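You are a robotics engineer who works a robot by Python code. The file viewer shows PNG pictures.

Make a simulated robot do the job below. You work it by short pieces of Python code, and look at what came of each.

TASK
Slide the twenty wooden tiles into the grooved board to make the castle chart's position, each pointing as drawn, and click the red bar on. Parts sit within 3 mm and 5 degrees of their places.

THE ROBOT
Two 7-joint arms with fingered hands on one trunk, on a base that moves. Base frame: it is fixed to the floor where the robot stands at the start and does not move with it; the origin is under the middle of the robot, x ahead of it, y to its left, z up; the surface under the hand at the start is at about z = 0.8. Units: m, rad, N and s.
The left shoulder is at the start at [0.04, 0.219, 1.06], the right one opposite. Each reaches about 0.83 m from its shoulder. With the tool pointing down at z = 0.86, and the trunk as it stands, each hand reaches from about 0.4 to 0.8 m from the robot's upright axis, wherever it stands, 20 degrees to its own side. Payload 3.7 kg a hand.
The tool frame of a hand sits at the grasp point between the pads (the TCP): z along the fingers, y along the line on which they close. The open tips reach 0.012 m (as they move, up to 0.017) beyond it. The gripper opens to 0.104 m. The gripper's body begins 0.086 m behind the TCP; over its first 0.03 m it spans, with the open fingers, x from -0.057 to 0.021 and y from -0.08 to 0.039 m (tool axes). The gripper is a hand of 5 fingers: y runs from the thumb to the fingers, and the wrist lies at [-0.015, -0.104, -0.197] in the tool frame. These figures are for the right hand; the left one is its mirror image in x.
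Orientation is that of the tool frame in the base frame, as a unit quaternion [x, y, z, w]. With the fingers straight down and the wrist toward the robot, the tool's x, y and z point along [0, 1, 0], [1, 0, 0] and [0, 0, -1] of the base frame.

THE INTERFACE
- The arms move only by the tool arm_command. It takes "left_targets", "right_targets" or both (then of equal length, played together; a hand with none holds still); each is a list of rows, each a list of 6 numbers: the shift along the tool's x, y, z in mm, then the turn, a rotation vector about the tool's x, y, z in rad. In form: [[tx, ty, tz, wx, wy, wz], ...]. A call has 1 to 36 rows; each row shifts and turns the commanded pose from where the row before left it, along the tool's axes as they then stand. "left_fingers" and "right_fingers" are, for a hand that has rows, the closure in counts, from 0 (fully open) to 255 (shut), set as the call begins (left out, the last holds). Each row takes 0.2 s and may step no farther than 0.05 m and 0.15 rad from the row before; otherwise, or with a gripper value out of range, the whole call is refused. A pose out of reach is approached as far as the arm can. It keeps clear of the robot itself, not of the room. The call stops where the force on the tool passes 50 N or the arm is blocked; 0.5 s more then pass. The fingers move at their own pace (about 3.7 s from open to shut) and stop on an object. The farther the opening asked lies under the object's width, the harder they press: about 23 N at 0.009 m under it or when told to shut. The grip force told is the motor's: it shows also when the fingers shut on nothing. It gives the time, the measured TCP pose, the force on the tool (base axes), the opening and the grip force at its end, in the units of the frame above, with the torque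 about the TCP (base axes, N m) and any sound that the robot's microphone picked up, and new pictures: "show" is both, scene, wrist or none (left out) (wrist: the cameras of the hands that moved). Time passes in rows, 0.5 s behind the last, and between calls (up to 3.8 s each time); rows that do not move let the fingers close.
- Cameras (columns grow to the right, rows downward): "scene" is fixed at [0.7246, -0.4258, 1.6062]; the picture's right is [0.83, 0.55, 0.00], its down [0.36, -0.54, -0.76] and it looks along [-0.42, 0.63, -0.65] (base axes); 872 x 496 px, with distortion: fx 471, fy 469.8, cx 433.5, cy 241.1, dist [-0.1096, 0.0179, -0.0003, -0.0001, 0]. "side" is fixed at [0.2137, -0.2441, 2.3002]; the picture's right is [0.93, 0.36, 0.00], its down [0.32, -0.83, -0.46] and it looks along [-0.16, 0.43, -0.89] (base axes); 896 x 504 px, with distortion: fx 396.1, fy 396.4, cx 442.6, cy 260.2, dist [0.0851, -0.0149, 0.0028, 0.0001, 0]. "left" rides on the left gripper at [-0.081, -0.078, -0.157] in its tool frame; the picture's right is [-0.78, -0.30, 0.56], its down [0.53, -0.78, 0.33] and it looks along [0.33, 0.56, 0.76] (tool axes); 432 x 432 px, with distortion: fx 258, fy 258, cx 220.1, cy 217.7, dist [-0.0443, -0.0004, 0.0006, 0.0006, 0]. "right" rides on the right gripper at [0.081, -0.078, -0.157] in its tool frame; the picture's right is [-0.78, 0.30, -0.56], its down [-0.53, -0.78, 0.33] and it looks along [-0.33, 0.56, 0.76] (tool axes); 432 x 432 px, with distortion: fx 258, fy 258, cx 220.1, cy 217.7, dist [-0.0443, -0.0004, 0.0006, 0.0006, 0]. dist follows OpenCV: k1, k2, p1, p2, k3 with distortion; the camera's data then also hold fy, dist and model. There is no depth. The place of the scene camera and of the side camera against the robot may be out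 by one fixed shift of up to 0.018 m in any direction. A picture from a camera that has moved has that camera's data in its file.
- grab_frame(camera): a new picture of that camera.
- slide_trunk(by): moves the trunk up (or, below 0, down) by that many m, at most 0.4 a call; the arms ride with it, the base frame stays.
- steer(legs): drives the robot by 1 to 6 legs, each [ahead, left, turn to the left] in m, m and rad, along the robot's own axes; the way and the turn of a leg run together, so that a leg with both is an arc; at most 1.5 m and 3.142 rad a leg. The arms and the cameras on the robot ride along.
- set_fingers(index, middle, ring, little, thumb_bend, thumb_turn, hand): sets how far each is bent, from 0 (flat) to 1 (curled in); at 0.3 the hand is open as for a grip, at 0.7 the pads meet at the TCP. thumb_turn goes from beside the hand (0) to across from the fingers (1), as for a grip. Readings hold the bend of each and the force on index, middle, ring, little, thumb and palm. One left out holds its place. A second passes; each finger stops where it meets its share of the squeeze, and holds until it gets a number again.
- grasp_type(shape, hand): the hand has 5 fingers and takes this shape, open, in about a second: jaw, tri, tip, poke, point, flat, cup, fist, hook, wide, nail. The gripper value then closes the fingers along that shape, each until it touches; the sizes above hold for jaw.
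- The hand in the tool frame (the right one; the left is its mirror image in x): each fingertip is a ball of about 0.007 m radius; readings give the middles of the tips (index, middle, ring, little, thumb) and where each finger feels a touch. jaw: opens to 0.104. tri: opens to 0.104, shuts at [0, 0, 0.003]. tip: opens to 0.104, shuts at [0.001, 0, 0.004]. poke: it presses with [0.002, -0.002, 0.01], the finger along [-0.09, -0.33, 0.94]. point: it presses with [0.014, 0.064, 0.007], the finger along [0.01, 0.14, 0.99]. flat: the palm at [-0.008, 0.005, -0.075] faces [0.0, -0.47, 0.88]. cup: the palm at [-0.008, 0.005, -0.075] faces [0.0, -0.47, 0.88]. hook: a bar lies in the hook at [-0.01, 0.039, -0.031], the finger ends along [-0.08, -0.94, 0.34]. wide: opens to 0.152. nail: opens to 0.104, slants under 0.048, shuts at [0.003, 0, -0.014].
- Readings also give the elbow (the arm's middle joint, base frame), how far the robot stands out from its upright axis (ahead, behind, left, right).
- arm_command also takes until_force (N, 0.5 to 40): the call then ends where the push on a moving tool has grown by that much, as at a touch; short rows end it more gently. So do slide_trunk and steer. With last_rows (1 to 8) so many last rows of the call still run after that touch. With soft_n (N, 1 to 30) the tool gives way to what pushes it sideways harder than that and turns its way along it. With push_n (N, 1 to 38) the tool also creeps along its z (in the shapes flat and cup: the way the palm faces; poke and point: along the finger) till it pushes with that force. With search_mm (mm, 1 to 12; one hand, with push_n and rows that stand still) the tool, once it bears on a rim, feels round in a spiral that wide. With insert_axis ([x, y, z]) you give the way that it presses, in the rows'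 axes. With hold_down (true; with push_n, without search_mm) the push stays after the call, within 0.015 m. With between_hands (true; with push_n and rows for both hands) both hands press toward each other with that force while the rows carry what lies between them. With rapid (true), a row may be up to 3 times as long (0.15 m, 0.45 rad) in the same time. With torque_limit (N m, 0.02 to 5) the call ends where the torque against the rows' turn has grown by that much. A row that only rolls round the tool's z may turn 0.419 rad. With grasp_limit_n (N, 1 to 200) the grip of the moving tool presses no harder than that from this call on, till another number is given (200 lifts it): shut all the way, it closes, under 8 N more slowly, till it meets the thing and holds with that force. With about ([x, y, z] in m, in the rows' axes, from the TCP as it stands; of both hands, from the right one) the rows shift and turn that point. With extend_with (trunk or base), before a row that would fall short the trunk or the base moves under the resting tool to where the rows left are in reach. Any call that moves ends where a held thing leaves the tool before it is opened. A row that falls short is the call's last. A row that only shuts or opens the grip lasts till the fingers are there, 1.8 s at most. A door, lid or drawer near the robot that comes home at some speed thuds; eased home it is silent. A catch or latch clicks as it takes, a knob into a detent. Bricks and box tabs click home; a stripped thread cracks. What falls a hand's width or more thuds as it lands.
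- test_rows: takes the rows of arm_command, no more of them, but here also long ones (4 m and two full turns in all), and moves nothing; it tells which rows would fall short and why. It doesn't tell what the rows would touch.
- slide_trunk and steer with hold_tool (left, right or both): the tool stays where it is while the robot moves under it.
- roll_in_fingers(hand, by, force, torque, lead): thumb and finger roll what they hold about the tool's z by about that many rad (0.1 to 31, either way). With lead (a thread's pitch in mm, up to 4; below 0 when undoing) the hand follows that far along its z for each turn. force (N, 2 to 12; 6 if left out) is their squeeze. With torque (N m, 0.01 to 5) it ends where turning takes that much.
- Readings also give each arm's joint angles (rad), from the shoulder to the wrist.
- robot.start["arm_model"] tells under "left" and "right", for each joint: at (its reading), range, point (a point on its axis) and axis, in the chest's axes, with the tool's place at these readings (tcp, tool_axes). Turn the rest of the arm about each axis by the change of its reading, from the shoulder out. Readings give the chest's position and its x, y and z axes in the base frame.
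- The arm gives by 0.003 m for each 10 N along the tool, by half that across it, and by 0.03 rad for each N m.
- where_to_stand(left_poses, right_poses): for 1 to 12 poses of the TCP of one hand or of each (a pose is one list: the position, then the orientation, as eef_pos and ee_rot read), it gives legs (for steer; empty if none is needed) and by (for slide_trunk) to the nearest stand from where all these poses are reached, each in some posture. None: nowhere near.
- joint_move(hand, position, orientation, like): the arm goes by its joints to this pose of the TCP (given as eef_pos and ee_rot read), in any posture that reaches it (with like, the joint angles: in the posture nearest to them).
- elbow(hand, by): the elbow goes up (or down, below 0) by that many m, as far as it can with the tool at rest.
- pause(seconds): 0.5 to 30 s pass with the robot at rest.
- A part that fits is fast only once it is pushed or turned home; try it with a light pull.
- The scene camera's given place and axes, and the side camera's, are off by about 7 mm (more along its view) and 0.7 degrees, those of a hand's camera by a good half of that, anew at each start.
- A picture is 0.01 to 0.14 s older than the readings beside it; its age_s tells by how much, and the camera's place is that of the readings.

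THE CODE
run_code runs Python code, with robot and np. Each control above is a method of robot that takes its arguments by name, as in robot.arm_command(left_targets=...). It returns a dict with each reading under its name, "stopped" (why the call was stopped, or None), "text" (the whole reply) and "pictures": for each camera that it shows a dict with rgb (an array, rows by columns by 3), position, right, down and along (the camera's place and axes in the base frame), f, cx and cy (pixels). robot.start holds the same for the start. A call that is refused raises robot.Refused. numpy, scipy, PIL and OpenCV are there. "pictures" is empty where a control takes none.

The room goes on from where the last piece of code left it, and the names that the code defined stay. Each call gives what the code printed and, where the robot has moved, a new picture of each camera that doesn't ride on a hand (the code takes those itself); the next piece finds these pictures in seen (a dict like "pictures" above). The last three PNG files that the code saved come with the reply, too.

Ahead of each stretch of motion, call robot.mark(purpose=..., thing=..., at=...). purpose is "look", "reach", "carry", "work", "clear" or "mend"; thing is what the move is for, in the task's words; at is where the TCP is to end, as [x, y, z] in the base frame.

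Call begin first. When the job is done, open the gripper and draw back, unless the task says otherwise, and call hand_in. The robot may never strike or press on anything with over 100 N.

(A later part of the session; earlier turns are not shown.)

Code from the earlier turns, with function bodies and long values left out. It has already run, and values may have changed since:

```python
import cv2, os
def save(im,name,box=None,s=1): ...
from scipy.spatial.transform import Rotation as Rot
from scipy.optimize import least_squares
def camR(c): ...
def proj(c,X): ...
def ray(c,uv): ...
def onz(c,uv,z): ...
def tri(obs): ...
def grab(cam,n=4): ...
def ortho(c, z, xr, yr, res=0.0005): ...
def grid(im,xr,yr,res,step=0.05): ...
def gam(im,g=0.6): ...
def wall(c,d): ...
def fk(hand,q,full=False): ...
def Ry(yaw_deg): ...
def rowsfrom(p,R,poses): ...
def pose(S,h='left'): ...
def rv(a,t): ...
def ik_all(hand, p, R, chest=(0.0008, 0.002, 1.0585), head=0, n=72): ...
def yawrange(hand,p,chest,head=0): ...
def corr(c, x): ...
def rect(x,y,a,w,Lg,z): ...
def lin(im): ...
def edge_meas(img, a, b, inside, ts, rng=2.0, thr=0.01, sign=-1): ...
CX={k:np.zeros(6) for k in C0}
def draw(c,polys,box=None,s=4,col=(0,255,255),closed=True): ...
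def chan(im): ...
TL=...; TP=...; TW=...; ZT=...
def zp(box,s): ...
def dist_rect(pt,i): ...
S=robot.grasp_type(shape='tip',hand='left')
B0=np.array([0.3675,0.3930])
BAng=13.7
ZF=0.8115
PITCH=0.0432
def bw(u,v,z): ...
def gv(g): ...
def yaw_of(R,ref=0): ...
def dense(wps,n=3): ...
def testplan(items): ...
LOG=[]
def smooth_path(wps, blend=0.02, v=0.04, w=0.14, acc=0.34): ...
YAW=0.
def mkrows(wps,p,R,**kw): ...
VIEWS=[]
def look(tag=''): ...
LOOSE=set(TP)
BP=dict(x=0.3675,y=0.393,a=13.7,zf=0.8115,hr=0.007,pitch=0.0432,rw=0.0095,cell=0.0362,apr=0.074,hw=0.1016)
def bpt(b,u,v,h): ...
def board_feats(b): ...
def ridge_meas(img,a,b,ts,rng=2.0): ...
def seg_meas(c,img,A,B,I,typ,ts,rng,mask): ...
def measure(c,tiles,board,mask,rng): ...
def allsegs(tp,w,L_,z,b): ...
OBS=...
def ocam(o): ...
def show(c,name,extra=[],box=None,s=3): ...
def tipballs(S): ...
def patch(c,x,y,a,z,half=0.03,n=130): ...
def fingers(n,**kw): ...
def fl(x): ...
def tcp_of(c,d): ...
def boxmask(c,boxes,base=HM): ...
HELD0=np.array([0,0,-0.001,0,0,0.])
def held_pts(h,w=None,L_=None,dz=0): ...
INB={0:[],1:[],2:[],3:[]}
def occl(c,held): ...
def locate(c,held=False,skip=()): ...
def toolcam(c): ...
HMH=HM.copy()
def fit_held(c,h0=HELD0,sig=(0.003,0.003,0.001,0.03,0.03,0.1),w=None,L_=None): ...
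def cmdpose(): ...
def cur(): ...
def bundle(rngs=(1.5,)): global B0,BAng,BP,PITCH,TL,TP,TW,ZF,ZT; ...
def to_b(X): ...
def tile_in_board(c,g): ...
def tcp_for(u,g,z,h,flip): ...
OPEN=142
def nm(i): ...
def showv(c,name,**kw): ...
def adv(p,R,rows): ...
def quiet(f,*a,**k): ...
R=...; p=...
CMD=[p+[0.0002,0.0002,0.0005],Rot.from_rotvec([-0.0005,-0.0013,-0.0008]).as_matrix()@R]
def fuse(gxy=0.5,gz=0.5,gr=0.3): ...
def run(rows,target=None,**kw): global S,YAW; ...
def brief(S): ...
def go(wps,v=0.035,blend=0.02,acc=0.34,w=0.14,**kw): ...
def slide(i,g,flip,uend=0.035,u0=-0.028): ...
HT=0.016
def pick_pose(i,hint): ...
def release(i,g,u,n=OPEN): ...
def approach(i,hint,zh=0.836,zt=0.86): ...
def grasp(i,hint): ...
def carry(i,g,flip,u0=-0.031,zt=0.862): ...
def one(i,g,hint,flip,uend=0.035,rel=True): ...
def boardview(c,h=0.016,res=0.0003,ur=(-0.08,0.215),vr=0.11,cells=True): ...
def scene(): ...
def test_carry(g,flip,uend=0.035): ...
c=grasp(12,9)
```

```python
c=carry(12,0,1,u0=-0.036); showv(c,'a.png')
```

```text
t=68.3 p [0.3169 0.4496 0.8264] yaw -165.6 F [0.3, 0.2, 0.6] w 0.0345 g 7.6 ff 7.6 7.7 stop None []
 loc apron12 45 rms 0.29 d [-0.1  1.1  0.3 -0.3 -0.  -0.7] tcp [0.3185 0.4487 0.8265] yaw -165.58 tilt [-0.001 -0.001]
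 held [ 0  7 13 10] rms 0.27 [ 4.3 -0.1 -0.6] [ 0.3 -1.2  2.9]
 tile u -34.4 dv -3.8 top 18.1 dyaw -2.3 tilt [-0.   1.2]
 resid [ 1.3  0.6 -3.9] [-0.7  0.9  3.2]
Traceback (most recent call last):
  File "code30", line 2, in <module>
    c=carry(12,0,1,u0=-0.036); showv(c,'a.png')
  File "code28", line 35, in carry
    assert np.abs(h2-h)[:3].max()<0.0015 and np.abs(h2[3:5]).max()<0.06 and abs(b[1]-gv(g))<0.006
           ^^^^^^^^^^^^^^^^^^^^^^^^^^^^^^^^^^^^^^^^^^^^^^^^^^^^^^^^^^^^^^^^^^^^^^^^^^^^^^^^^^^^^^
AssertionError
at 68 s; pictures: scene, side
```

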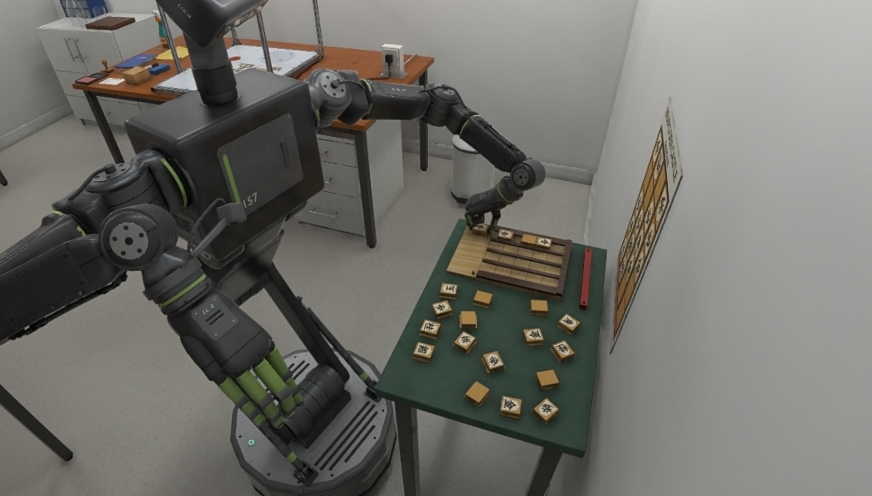

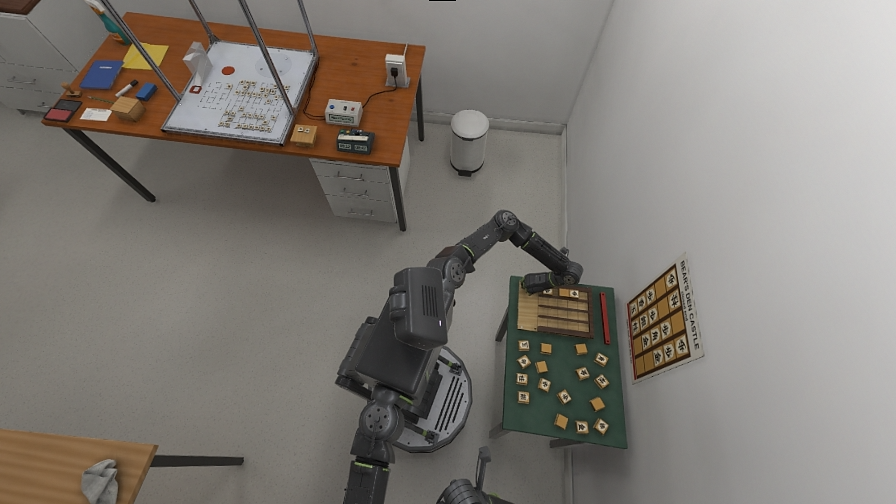

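```python
c=VIEWS[-1]; showv(c,'a.png'); 
save(np.hstack([gam(VIEWS[-2]['rgb'])[200:340,170:290],gam(c['rgb'])[200:340,170:290]]),'b.png',s=6)
```

```text
at 68 s; pictures: a.png, b.png
```

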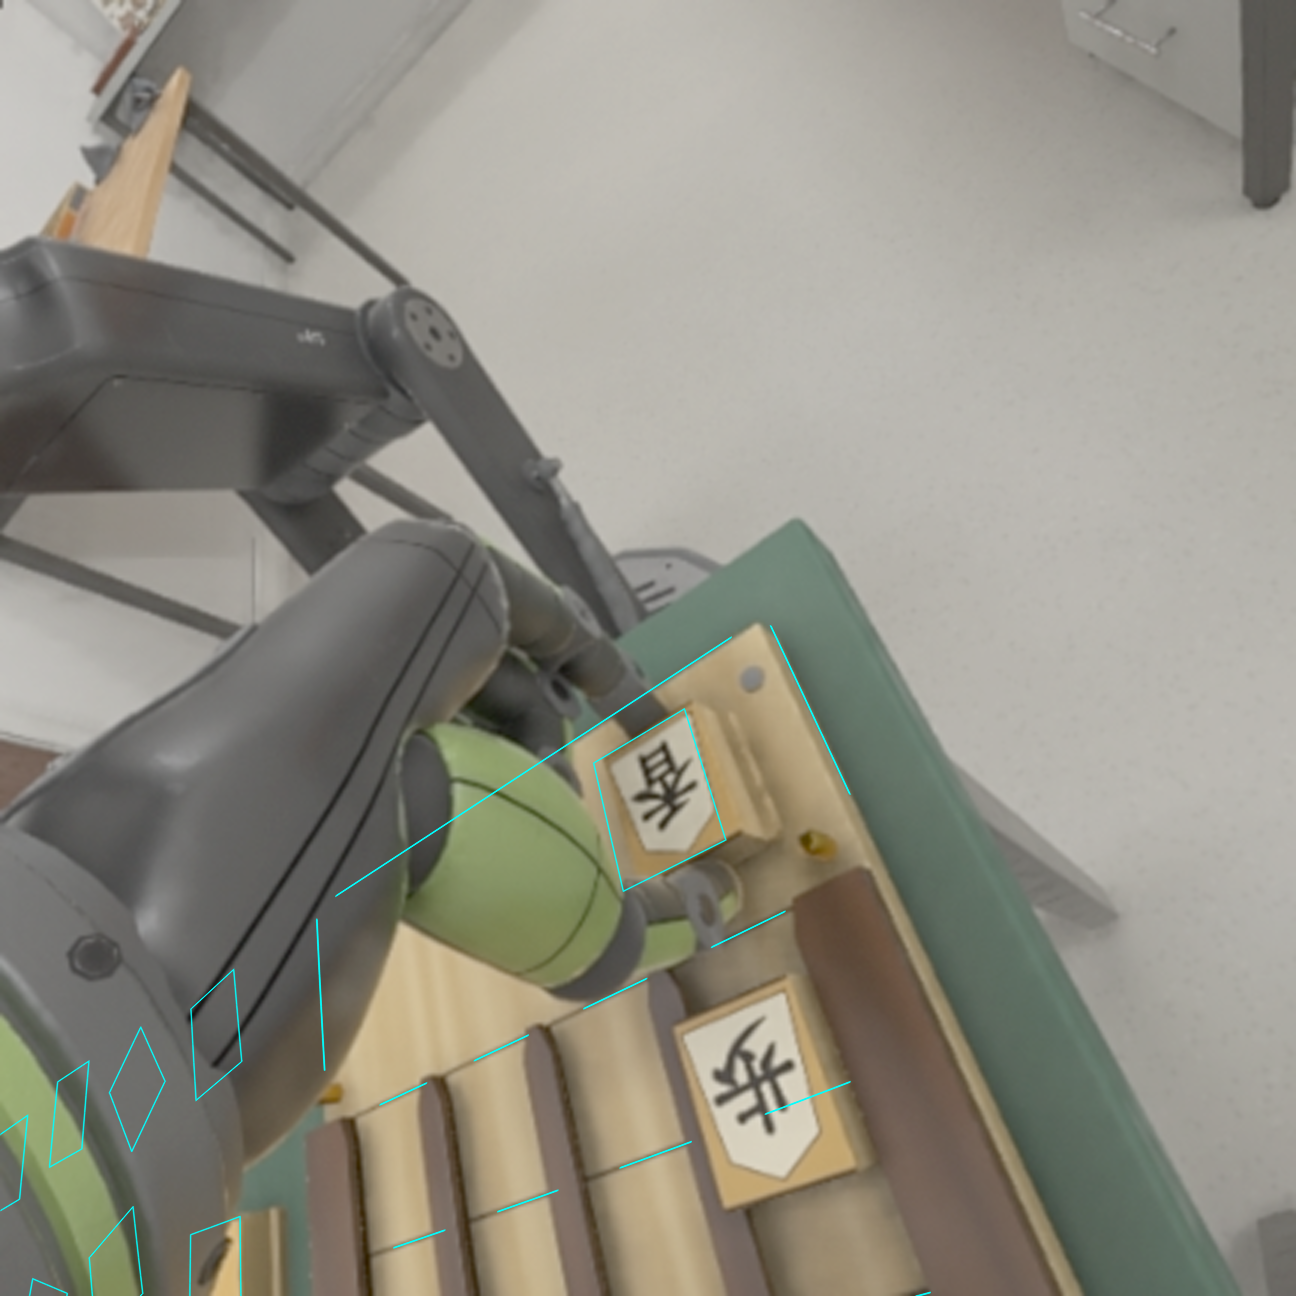

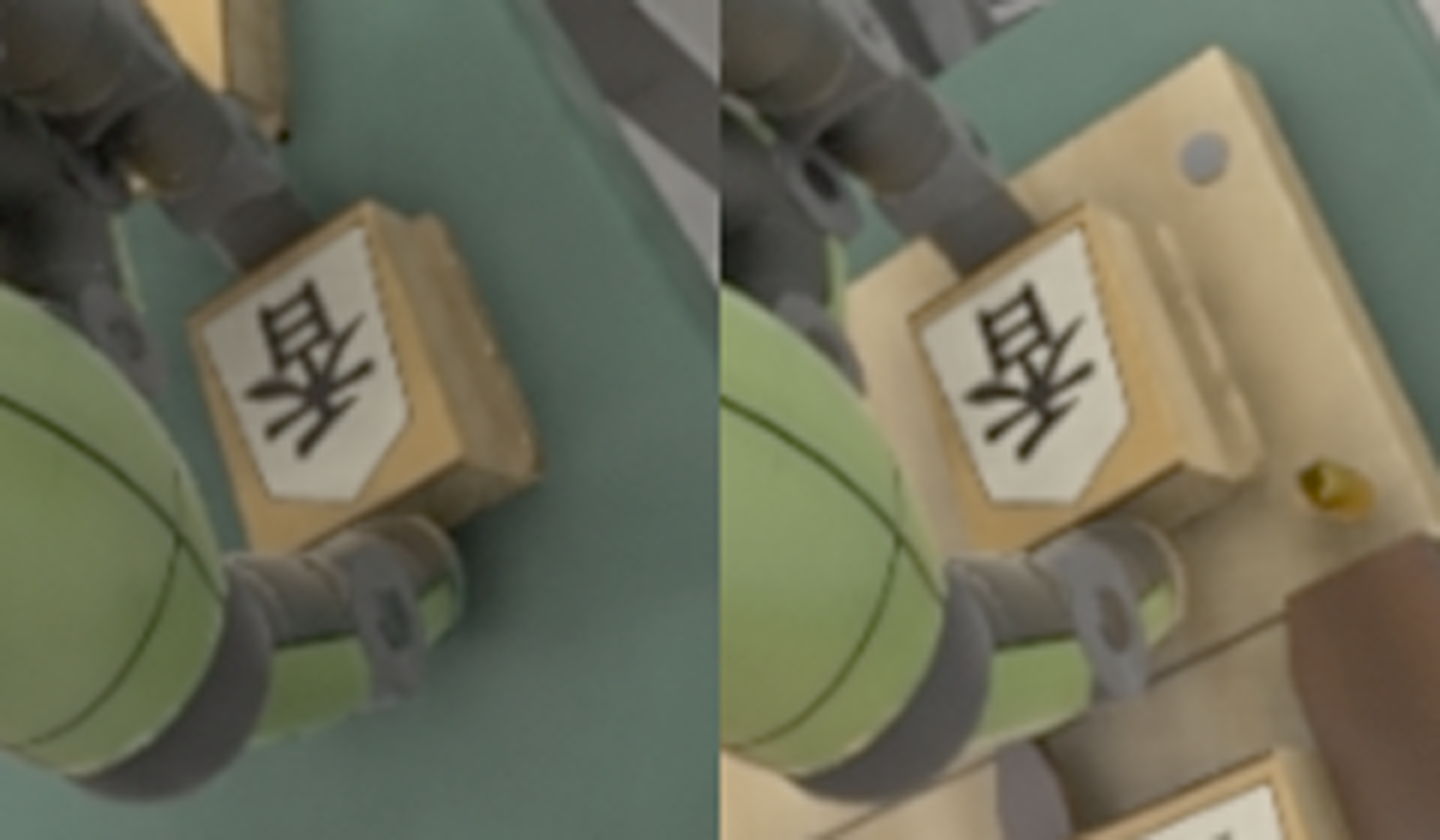

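```python
def fit_held(c,h0=HELD0,sig=(0.003,0.003,0.001,0.03,0.03,0.1),w=None,L_=None):
    t=toolcam(c); h=h0.copy(); first=c['tag'].startswith('grip')
    img=chan(c['rgb']) if first else (c['rgb'][...,0]/255.-c['rgb'][...,2]/255.)*2
    for rng in ((4,3,2,1.5) if first else (2.5,2,1.5)):
        Pq=held_pts(h,w,L_); m=np.array([[e,tt,*px,*n] for e in range(4) for tt,px,n in seg_meas(t,img,Pq[e],Pq[(e+1)%4],Pq.mean(0),2,np.linspace(.08,.92,16),rng,HMH)]); e=m[:,0].astype(int)
        def f(h):
            Pq=held_pts(h,w,L_); r_=((proj(t,Pq[e]*(1-m[:,1:2])+Pq[(e+1)%4]*m[:,1:2])-m[:,2:4])*m[:,4:6]).sum(1); k=rng/4
            return np.r_[np.sign(r_)*np.sqrt(np.log1p((r_/k)**2))*k/0.6,(h-h0)/sig]
        s=least_squares(f,h,x_scale='jac'); h=s.x
    print(' held',np.bincount(e),'rms %.2f'%(np.std(s.fun[:-6])*0.6),np.round(h[:3]*1000,1),np.degrees(h[3:]).round(1)); c['h']=h; return h
def draw(c,polys,box=None,s=4,col=(0,255,255),closed=True):
    im=gam(c['rgb'])
    if box is None: box=(0,0,im.shape[1],im.shape[0])
    im=cv2.resize(im[box[1]:box[3],box[0]:box[2]],None,fx=s,fy=s,interpolation=cv2.INTER_CUBIC)
    for Pq in polys:
        Pq=np.asarray(Pq); Q=np.vstack([Pq,Pq[:1]]) if closed and len(Pq)>2 else Pq
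        Q=np.vstack([np.linspace(Q[i],Q[i+1],12) for i in range(len(Q)-1)])
        uv=proj(c,Q); uv=uv[uv.min(1)>-900]
        if len(uv)<2: continue
        uv=((uv-box[:2]+.5)*s-.5)
        cv2.polylines(im,[np.round(uv*16).astype(np.int32)],False,col,1,cv2.LINE_AA,4)
    return im
def measure(c,tiles,board,mask,rng):
    img=chan(c['rgb']); rows=[]
    for i in tiles:
        Rr=rect(*TP[i],TW,TL,ZT)
        for e in range(4):
            for t,px,n in seg_meas(c,img,Rr[e],Rr[(e+1)%4],Rr.mean(0),2,np.linspace(.15,.85,8),rng,mask): rows.append([(i-1)*4+e,t,*px,*n])
    if board:
        for j,(A,B,I,typ) in enumerate(board_feats(BP)):
            side=(c['position']-(A+B)/2)@(I-(A+B)/2-((I-(A+B)/2)@(B-A))*(B-A)/((B-A)@(B-A)))
            if typ==1 and side<0: continue
            if typ==2 and side<0 and j>28 and c['position'][2]<1.1: continue
            for t,px,n in seg_meas(c,img,A,B,I,typ,np.linspace(0,1,5) if typ==0 else np.linspace(0,1,18)**(1.8 if typ==1 else 1),rng,mask): rows.append([80+j,t,*px,*n])
    return np.array(rows).reshape(-1,6)
p_old=c['tcp'][0].copy()
locate(c,True); OBS.append(c['o']); bundle(); locate(c,True); fit_held(VIEWS[-2],VIEWS[-2]['h'],sig=(0.003,0.003,0.0005,0.03,0.03,0.1)); fit_held(c,VIEWS[-2]['h'],sig=(0.001,0.001,0.0003,0.015,0.015,0.03)); tile_in_board(c,0)
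CMD[0]+=c['tcp'][0]-p_old
showv(c,'a.png',box=(90,170,340,432),s=5)
```

```text
loc apron12 52 rms 0.13 d [ 1.5 -0.5 -1.3 -0.4  0.1 -0.6] tcp [0.3179 0.4512 0.8273] yaw -165.58 tilt [-0.001 -0.001]
tile 0.031279520945584935 0.03616178367289529 0.8134342129208005 left [ 0.0009  0.0004 -0.0044  0.0005 -0.0025 -0.0022] +- [0.0011 0.0008 0.0014 0.0011 0.0009 0.0013]
{'x': 0.3671, 'y': 0.393, 'a': 13.7678, 'zf': 0.8091, 'hr': 0.008, 'pitch': 0.0428, 'rw': 0.0098, 'cell': 0.0383, 'apr': 0.0749, 'hw': 0.1018}
[(850, 0.2), (539, 0.29), (655, 0.17), (654, 0.18), (510, 0.24), (525, 0.28), (389, 0.18), (285, 0.22), (169, 0.08), (217, 0.14), (359, 0.2), (189, 0.14), (52, 0.15)]
 loc apron12 50 rms 0.11 d [-0.1 -0.2 -0.4 -0.1 -0.3 -0.3] tcp [0.3176 0.4494 0.8275] yaw -165.60 tilt [-0.001 -0.001]
 held [ 0 10 16 14] rms 0.12 [-0.8 -0.3 -0.6] [ 0.1 -1.2  0.6]
 held [ 0 10 16 12] rms 0.20 [-1.2 -0.5 -0.6] [-0.4 -1.2  0.9]
 tile u -34.2 dv 3.5 top 19.0 dyaw -0.2 tilt [-0.8  1. ]
at 68 s; pictures: a.png
```

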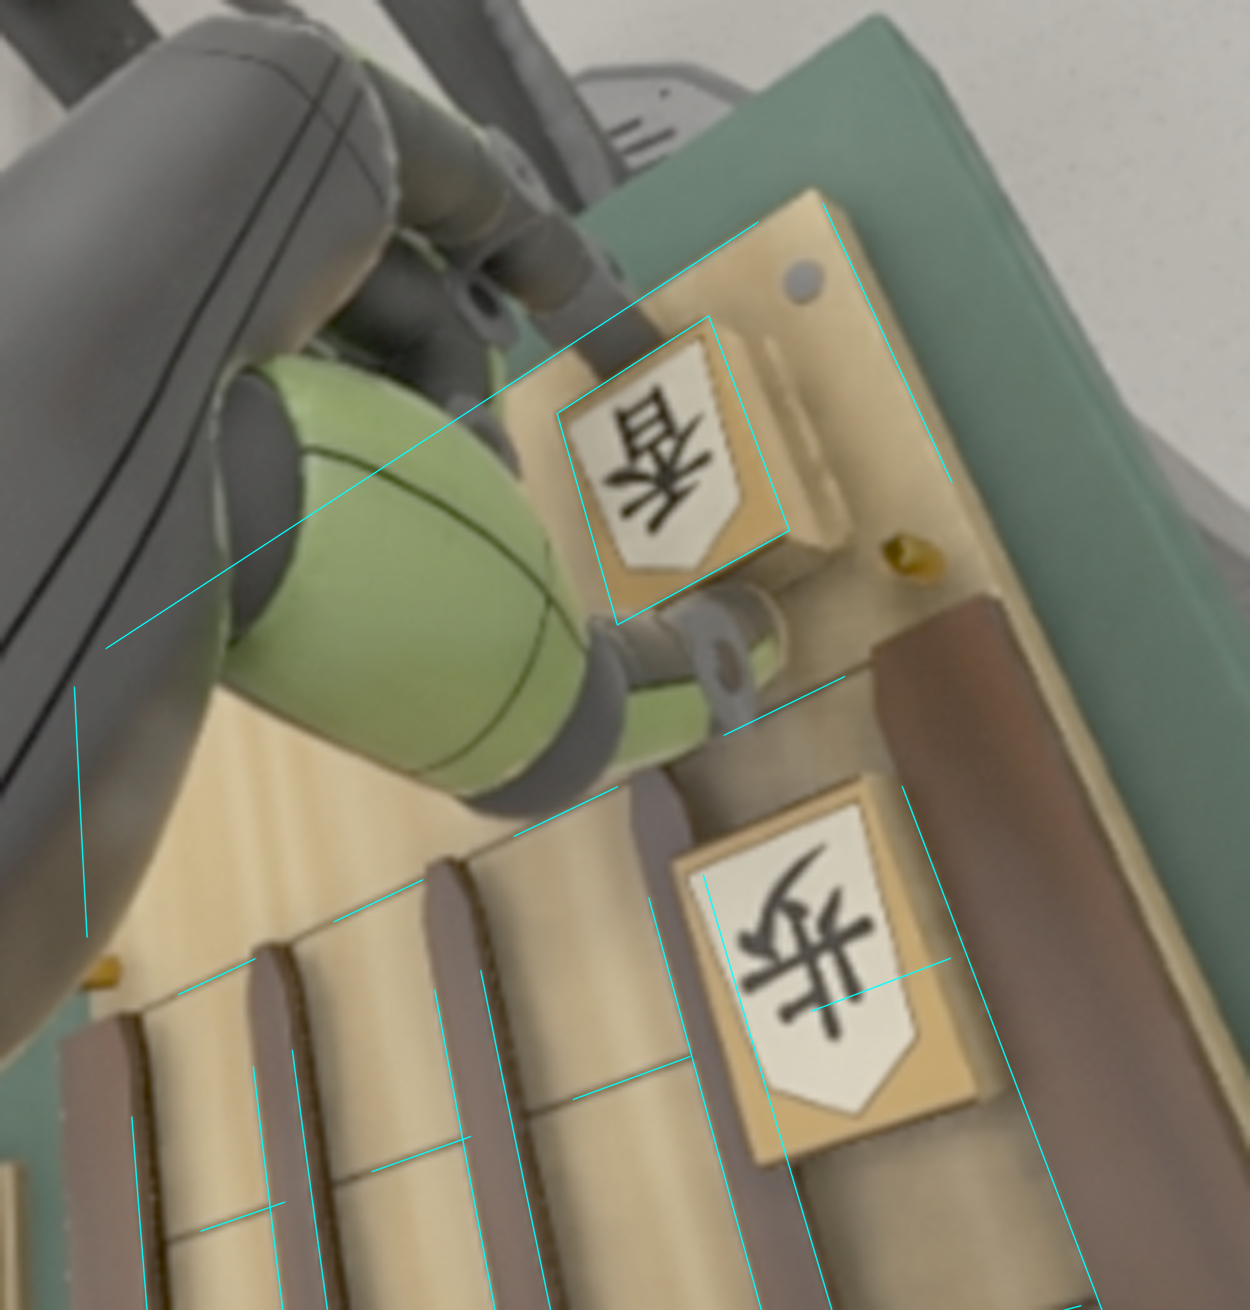

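```python
c=slide(12,0,1,uend=0.027,u0=-0.031); showv(c,'a.png',box=(90,130,370,432),s=4)
save(boardview(scene()),'b.png')
```

```text
t=71.6 p [0.377  0.4599 0.8239] yaw -165.6 F [-0.7, 1.8, 2.2] w 0.0341 g 8.6 ff 9.3 9.0 stop None []
 loc in12 44 rms 0.10 d [ 0.3 -0.8 -1.3  0.4 -0.1 -0.7] tcp [0.3767 0.4603 0.8247] yaw -165.65 tilt [-0.003 -0.001]
 held [ 0 10 16 13] rms 0.20 [-0.7 -0.4 -0.7] [-0.9 -1.5  1.5]
 tile u 25.7 dv -0.5 top 16.2 dyaw -0.9 tilt [-1.4  1.2]
 resid [-1.1 -0.3 -0.3] [-0.9  3.3 -5.2]
at 72 s; pictures: scene, side, a.png, b.png
```

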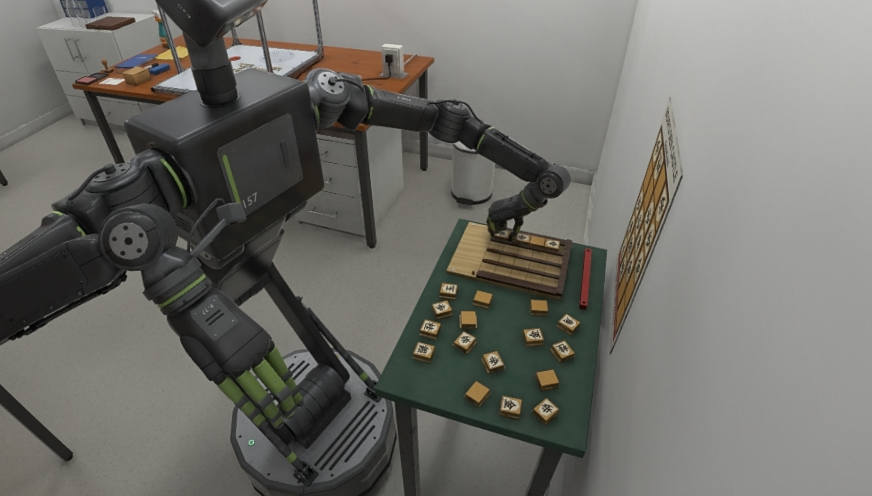

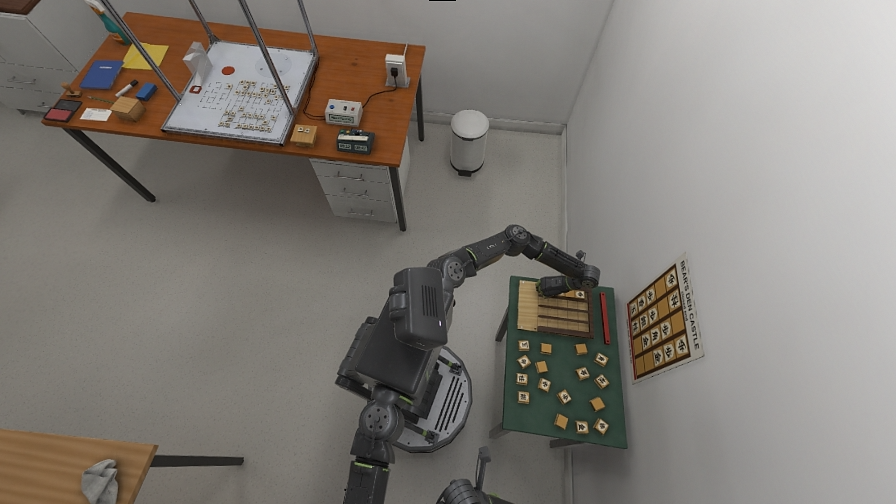

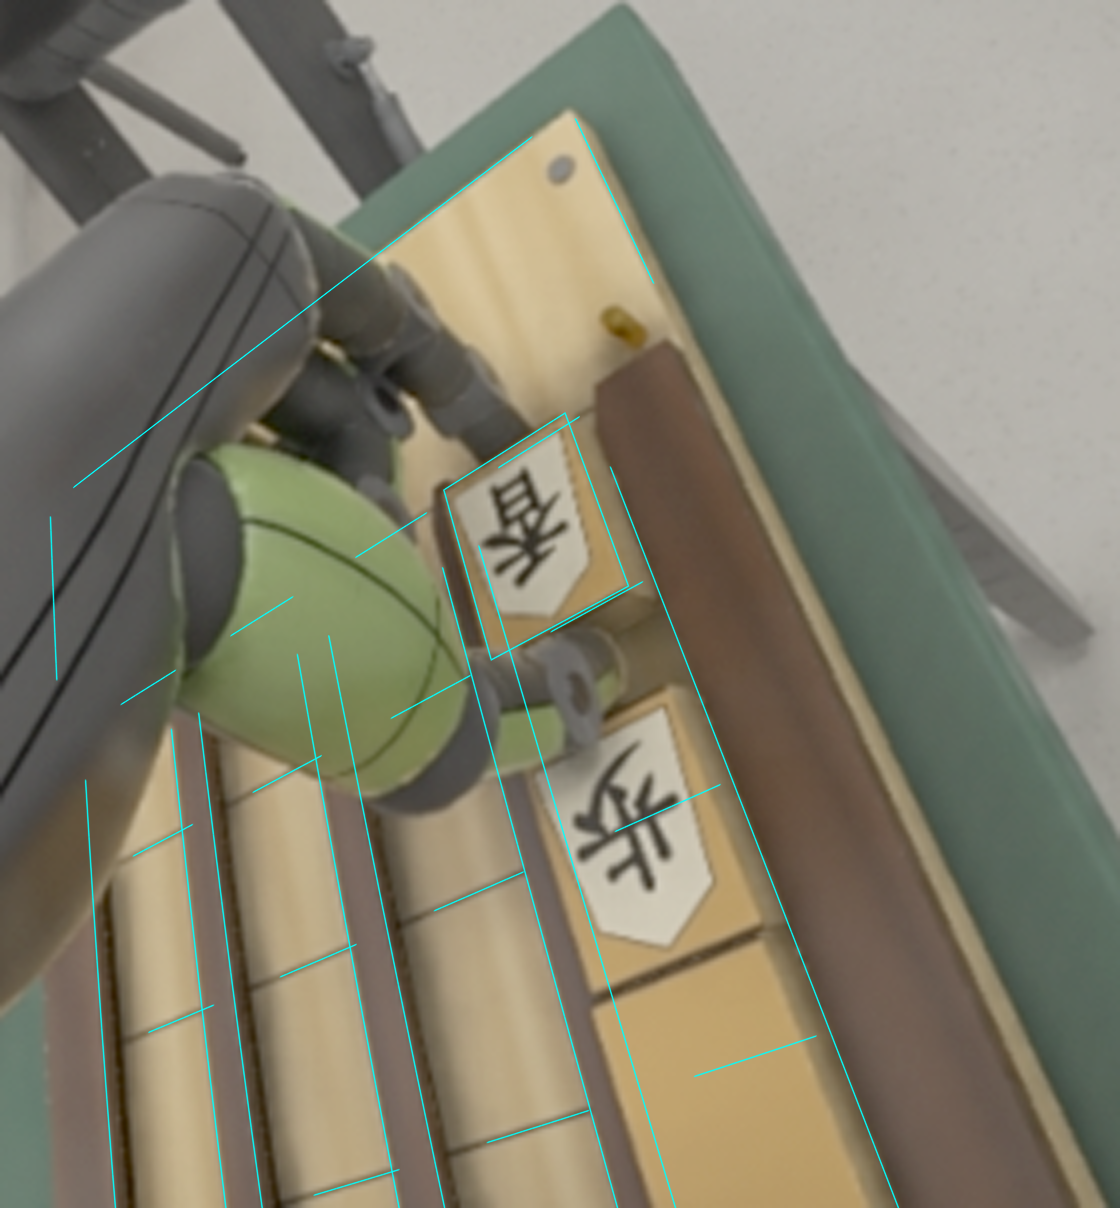

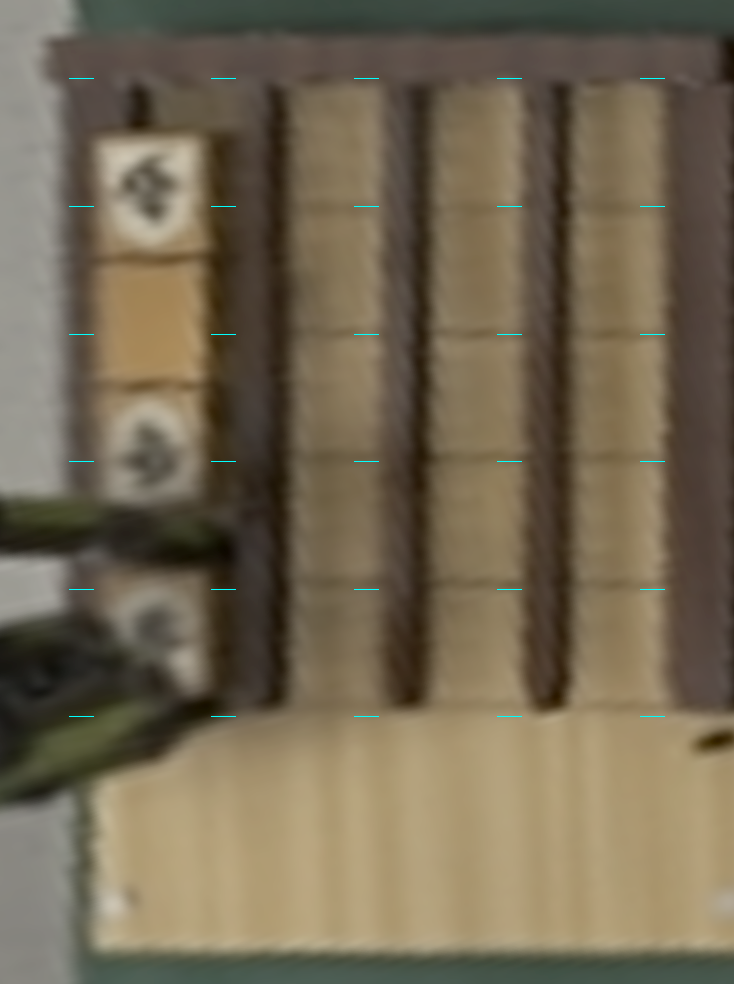

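```python
release(12,0,c['b'][0])
def test_pick(i,hint,g,flip):
    q,yw=pick_pose(i,hint); p,R=CMD; y0=yaw_of(R,YAW); py=BAng-180*flip
    w=[(p,y0),((p[0],p[1],0.865),y0),((q[0],q[1],0.86),yw),(q,yw),((q[0],q[1],0.862),yw),(bw(-0.031,gv(g),0.865),py),(bw(-0.031,gv(g),0.825),py),(bw(0.035,gv(g),0.825),py)]
    t=robot.test_rows(left_targets=rowsfrom(p,R,dense(w)))['text'].split('\n')[0]; print(t); return t.startswith('every')
assert test_pick(17,-157,0,0)
c=approach(17,-157); showv(c,'a.png',s=2)
p_old=c['tcp'][0].copy(); OBS.append(c['o']); bundle(); locate(c); CMD[0]+=c['tcp'][0]-p_old
```

```text
t=73.3 p [0.377  0.4597 0.827 ] yaw -165.1 F [-0.7, -0.8, -0.2] w 0.0405 g 0.0 ff 0.8 0.7 stop None []
 resid [-0.2 -0.2 -1. ] [0.  1.7 4.5]
every row is in reach
t=76.0 p [0.3589 0.2234 0.8365] yaw -157.3 F [-0.1, -0.1, -0.3] w 0.0458 g 0.0 ff 0.1 0.0 stop None []
 loc hover17 158 rms 0.16 d [ 2.  -1.2 -0.   0.4  0.6  0.2] tcp [0.3576 0.225  0.8367] yaw -157.28 tilt [ 0.002 -0.   ]
 resid [-0.8  1.   0.7] [-0.1 -2.4  2.6]
tile 0.031263114354911595 0.03616606994457286 0.8133697532780069 left [ 0.0014 -0.0001 -0.0045  0.0004 -0.0025 -0.0023] +- [0.0011 0.0007 0.0014 0.0011 0.0009 0.0012]
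{'x': 0.3673, 'y': 0.3925, 'a': 13.7779, 'zf': 0.809, 'hr': 0.0079, 'pitch': 0.0429, 'rw': 0.0098, 'cell': 0.0383, 'apr': 0.0749, 'hw': 0.1019}
[(850, 0.2), (539, 0.29), (655, 0.18), (654, 0.18), (510, 0.24), (525, 0.28), (391, 0.18), (284, 0.2), (169, 0.08), (217, 0.14), (359, 0.2), (190, 0.14), (52, 0.15), (158, 0.21)]
 loc hover17 158 rms 0.14 d [ 1.1 -0.4  0.2  0.3  0.4  0.3] tcp [0.3582 0.2239 0.8368] yaw -157.27 tilt [ 0.003 -0.   ]
at 76 s; pictures: scene, side, a.png
```

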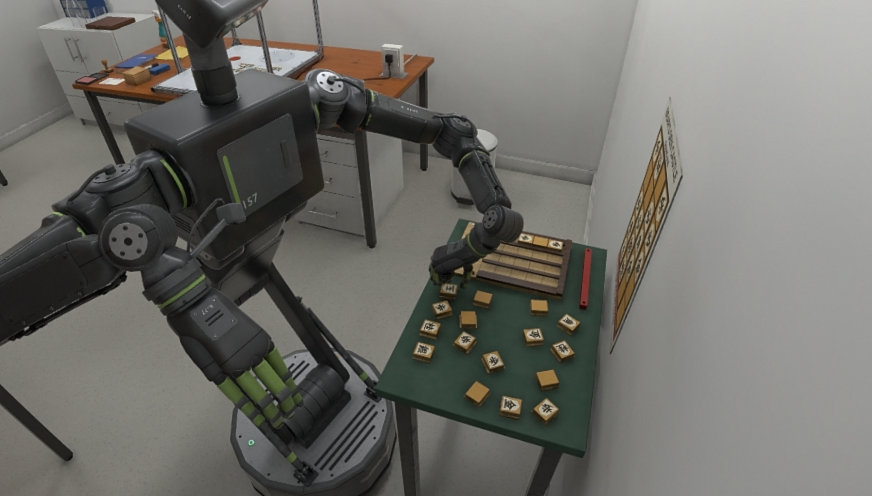

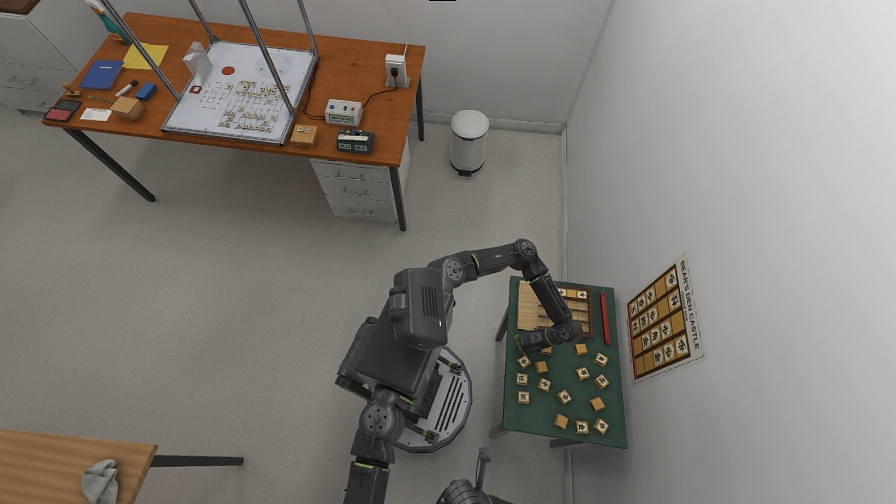

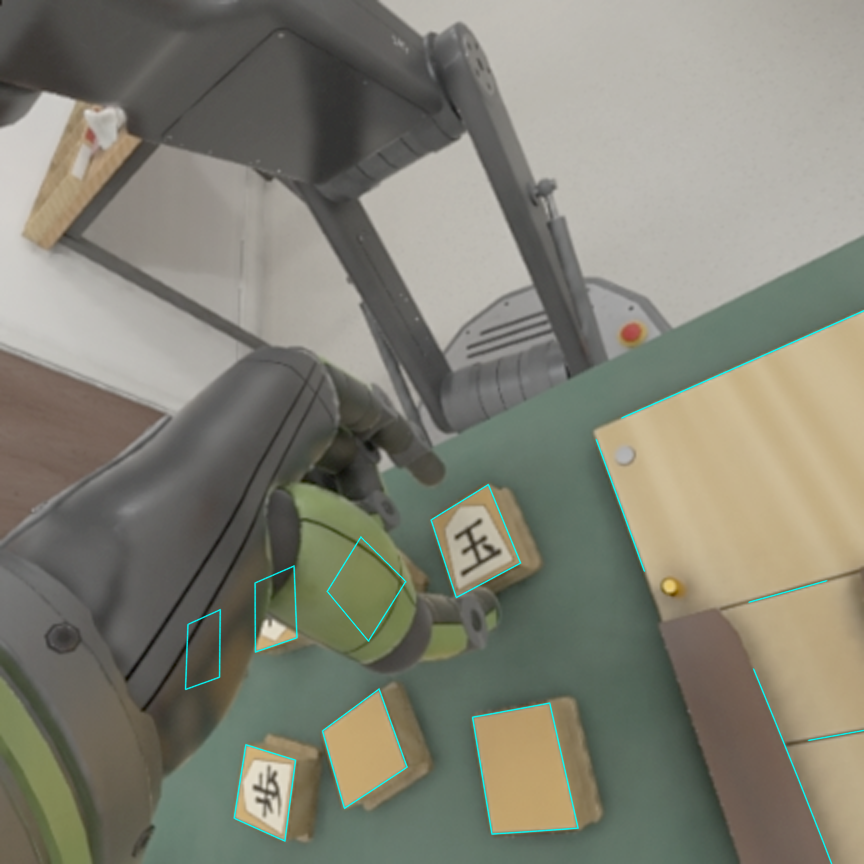

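```python
c=grasp(17,-157); assert test_carry(0,0)
c=carry(17,0,0,u0=-0.037); showv(c,'a.png',s=2)
c=slide(17,0,0,uend=-0.006,u0=-0.033); showv(c,'b.png',s=2)
```

```text
t=76.9 p [0.36   0.2228 0.8121] yaw -157.3 F [-0.8, -0.1, 1.3] w 0.0458 g 0.1 ff 2.4 0.0 stop None []
t=78.2 p [0.3599 0.2232 0.8122] yaw -157.3 F [-0.72, -0.17, 1.99] w 0.0342 g 7.8 ff 10.3 8.5 stop None []
 loc grip17 128 rms 0.14 d [ 0.3 -0.6 -0.4  0.4 -0.1 -0.6] tcp [0.3596 0.2225 0.813 ] yaw -157.28 tilt [ 0.003 -0.002]
 resid [ 1.  -0.9 -0. ] [-2.1 -2.6 -0.5]
 held [ 0 10 16 14] rms 0.13 [-0.8 -0.5 -0.4] [-0.8  0.1  0.3]
every row is in reach
t=83.8 p [0.3175 0.4486 0.8281] yaw 14.1 F [-0.4, 0.4, -0.6] w 0.0309 g 8.2 ff 7.6 7.7 stop None []
 loc apron17 131 rms 0.10 d [ 0.5  1.1 -0.3 -0.7  0.7 -0.8] tcp [0.3173 0.4464 0.8273] yaw 14.03 tilt [ 0.004 -0.002]
 held [ 0 10 16 14] rms 0.20 [-1.  -0.7 -0.3] [-0.4  0.2 -0.5]
 tile u -36.5 dv -1.1 top 18.7 dyaw 0.7 tilt [0.6 0.2]
 resid [ 0.9 -0.6 -3.3] [-2.4 -4.3 -0.2]
t=85.7 p [0.3476 0.4556 0.8243] yaw 13.6 F [-0.5, 0.1, 1.5] w 0.0303 g 7.8 ff 9.7 8.1 stop None []
 loc in17 145 rms 0.14 d [ 0.8 -0.6  0.4  1.1  0.9 -1.2] tcp [0.3474 0.4545 0.8247] yaw 13.48 tilt [ 0.004 -0.002]
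 held [ 0  9 16 14] rms 0.14 [-1.1 -0.9 -0.3] [-0.6  0.5 -0.5]
 tile u -5.5 dv -0.4 top 16.0 dyaw 0.2 tilt [0.7 0.4]
 resid [ 0.8 -0.2 -0.5] [-2.4 -4.5  3.3]
at 86 s; pictures: scene, side, a.png, b.png
```

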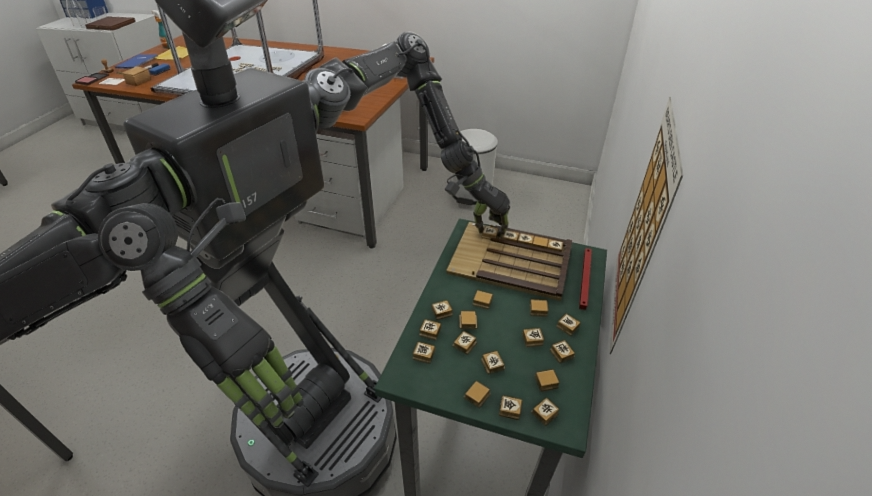

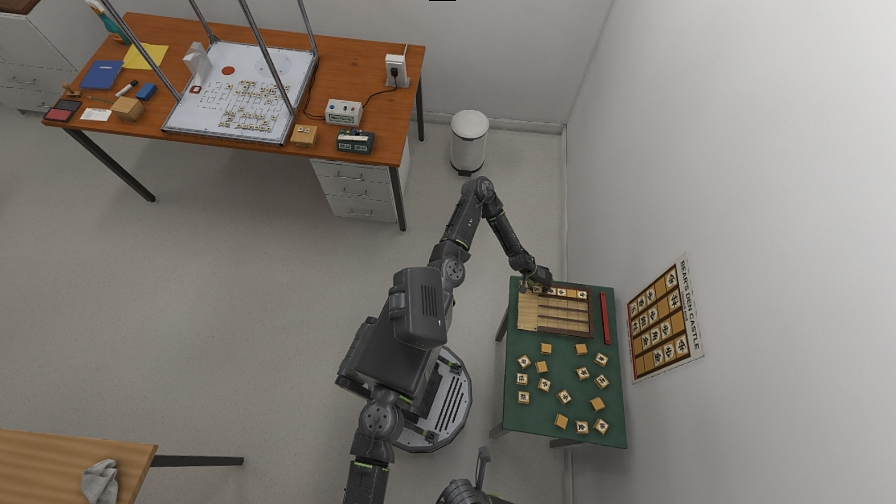

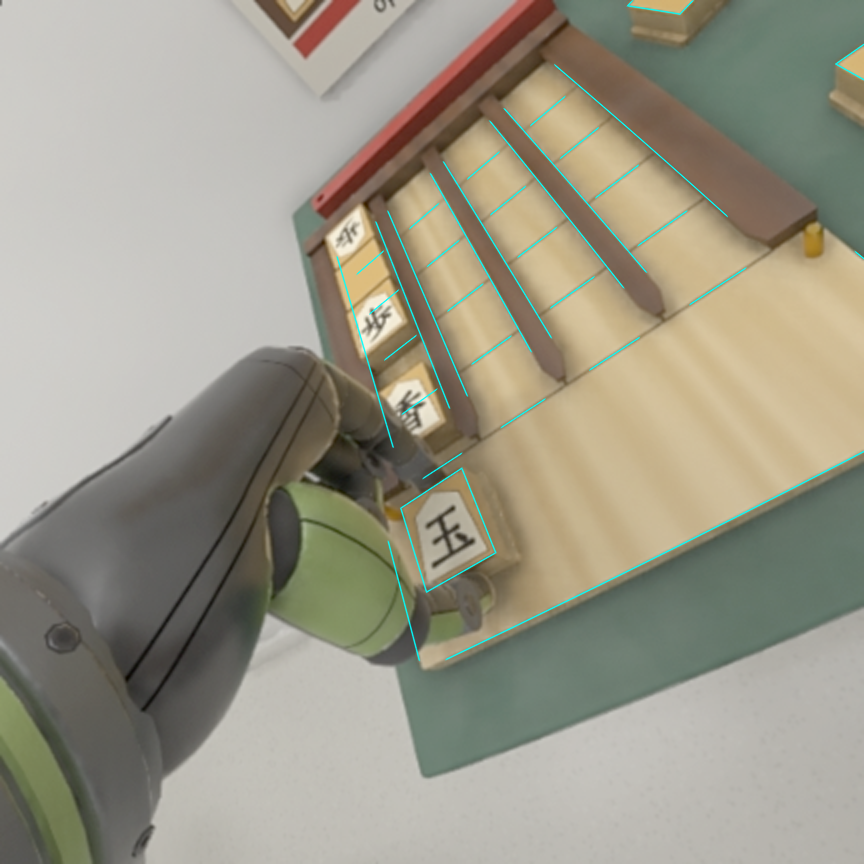

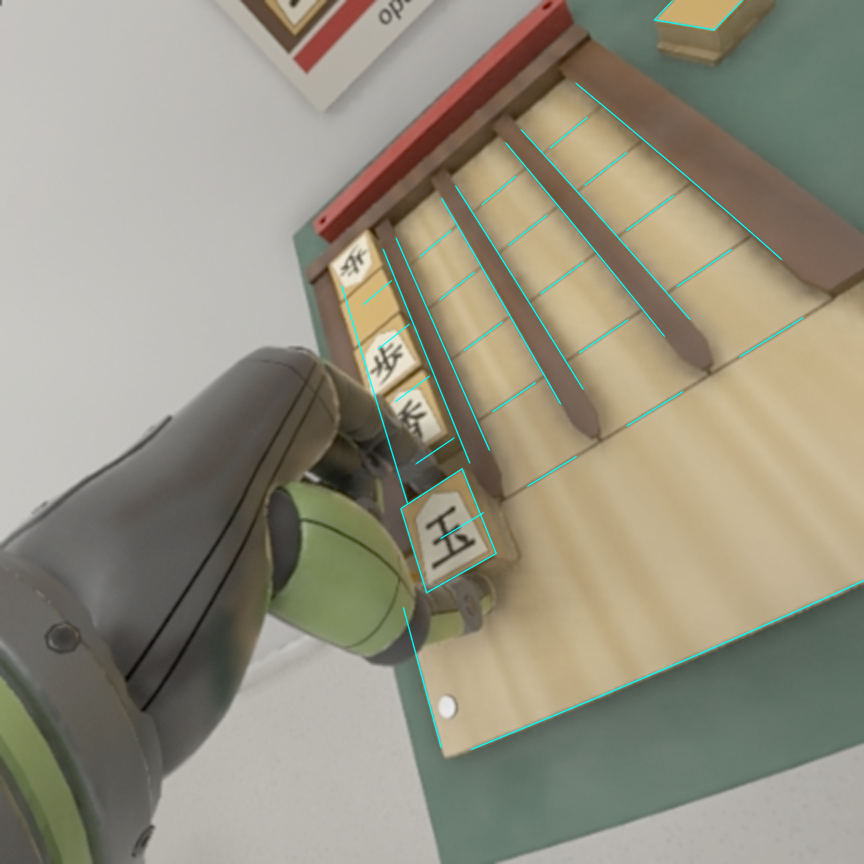

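```python
def pick_pose(i,hint):
    yw=(TP[i][2]-hint+45)%90-45+hint; return np.array([*TP[i][:2],ZT+0.0004])+Ry(yw)@[0,0.0005,0],yw
PIV=np.array([0,-0.031,0.006]); TILT=0.27
def tilt_rows():
    p,R=CMD; poses=[]
    for dz,t in [(0.0006,0),(0.0014,0),(0.0026,0.08),(0.0032,0.35),(0.0035,0.72),(0.0035,1)]:
        R2=R@rv([1,0,0],-TILT*t); poses.append((p+[0,0,dz]+R@PIV-R2@PIV,R2))
    return rowsfrom(p,R,poses)
def push_rows(p,R,g):
    th_=p+R@PIV; d=bw(-0.0035,gv(g),th_[2])-th_; L_=np.linalg.norm(d)
    ss=np.r_[np.linspace(0,L_-0.009,int((L_-0.009)/0.005)+2)[1:],L_-np.array([6.75,4.5,2.25,0])*1e-3]
    return rowsfrom(p,R,[(p+d/L_*s_,R) for s_ in ss]),p+d
def open_tilt(i,g):
    r1=tilt_rows(); p,R=adv(*CMD,r1); r2,end=push_rows(p,R,g)
    t=robot.test_rows(left_targets=r1+r2)['text'].split('\n')[0]; print(t); assert t.startswith('every')
    robot.mark(purpose='work',thing=nm(i),at=fl(end))
    run(r1,None,left_fingers=OPEN); INB[g]=[0.172,0.134,0.096,0.058,0.02]
    c=look('tilt%d'%i); locate(c,True); fuse(0.5,0.8); return c
def push_home(i,g):
    r2,end=push_rows(*CMD,g); run(r2,None,until_force=3)
    c=look('home%d'%i); locate(c,True); fuse(0.9,0.9); print(' thumb',to_b(cur()[0]+cur()[1]@PIV)*1e3,S.get('left_touch')); return c
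c=open_tilt(17,0); showv(c,'a.png',s=2); print(S.get('left_touch'))
save(gam(scene()['rgb']),'b.png',(440,180,590,300),7)
```

```text
every row is in reach
t=88.0 p [0.3447 0.4548 0.8353] yaw 13.7 F [0.8, 0.2, 0.2] w 0.0473 g 0.0 ff 0.1 0.0 stop None []
 loc tilt17 197 rms 0.13 d [-0.3 -0.5 -0.7 -0.3  1.3  0.5] tcp [0.344  0.4532 0.8357] yaw 13.63 tilt [0.261 0.062]
 resid [-0.2 -0.8 -0.5] [-0.5 -0.7  4.4]
None
at 88 s; pictures: scene, side, a.png, b.png
```

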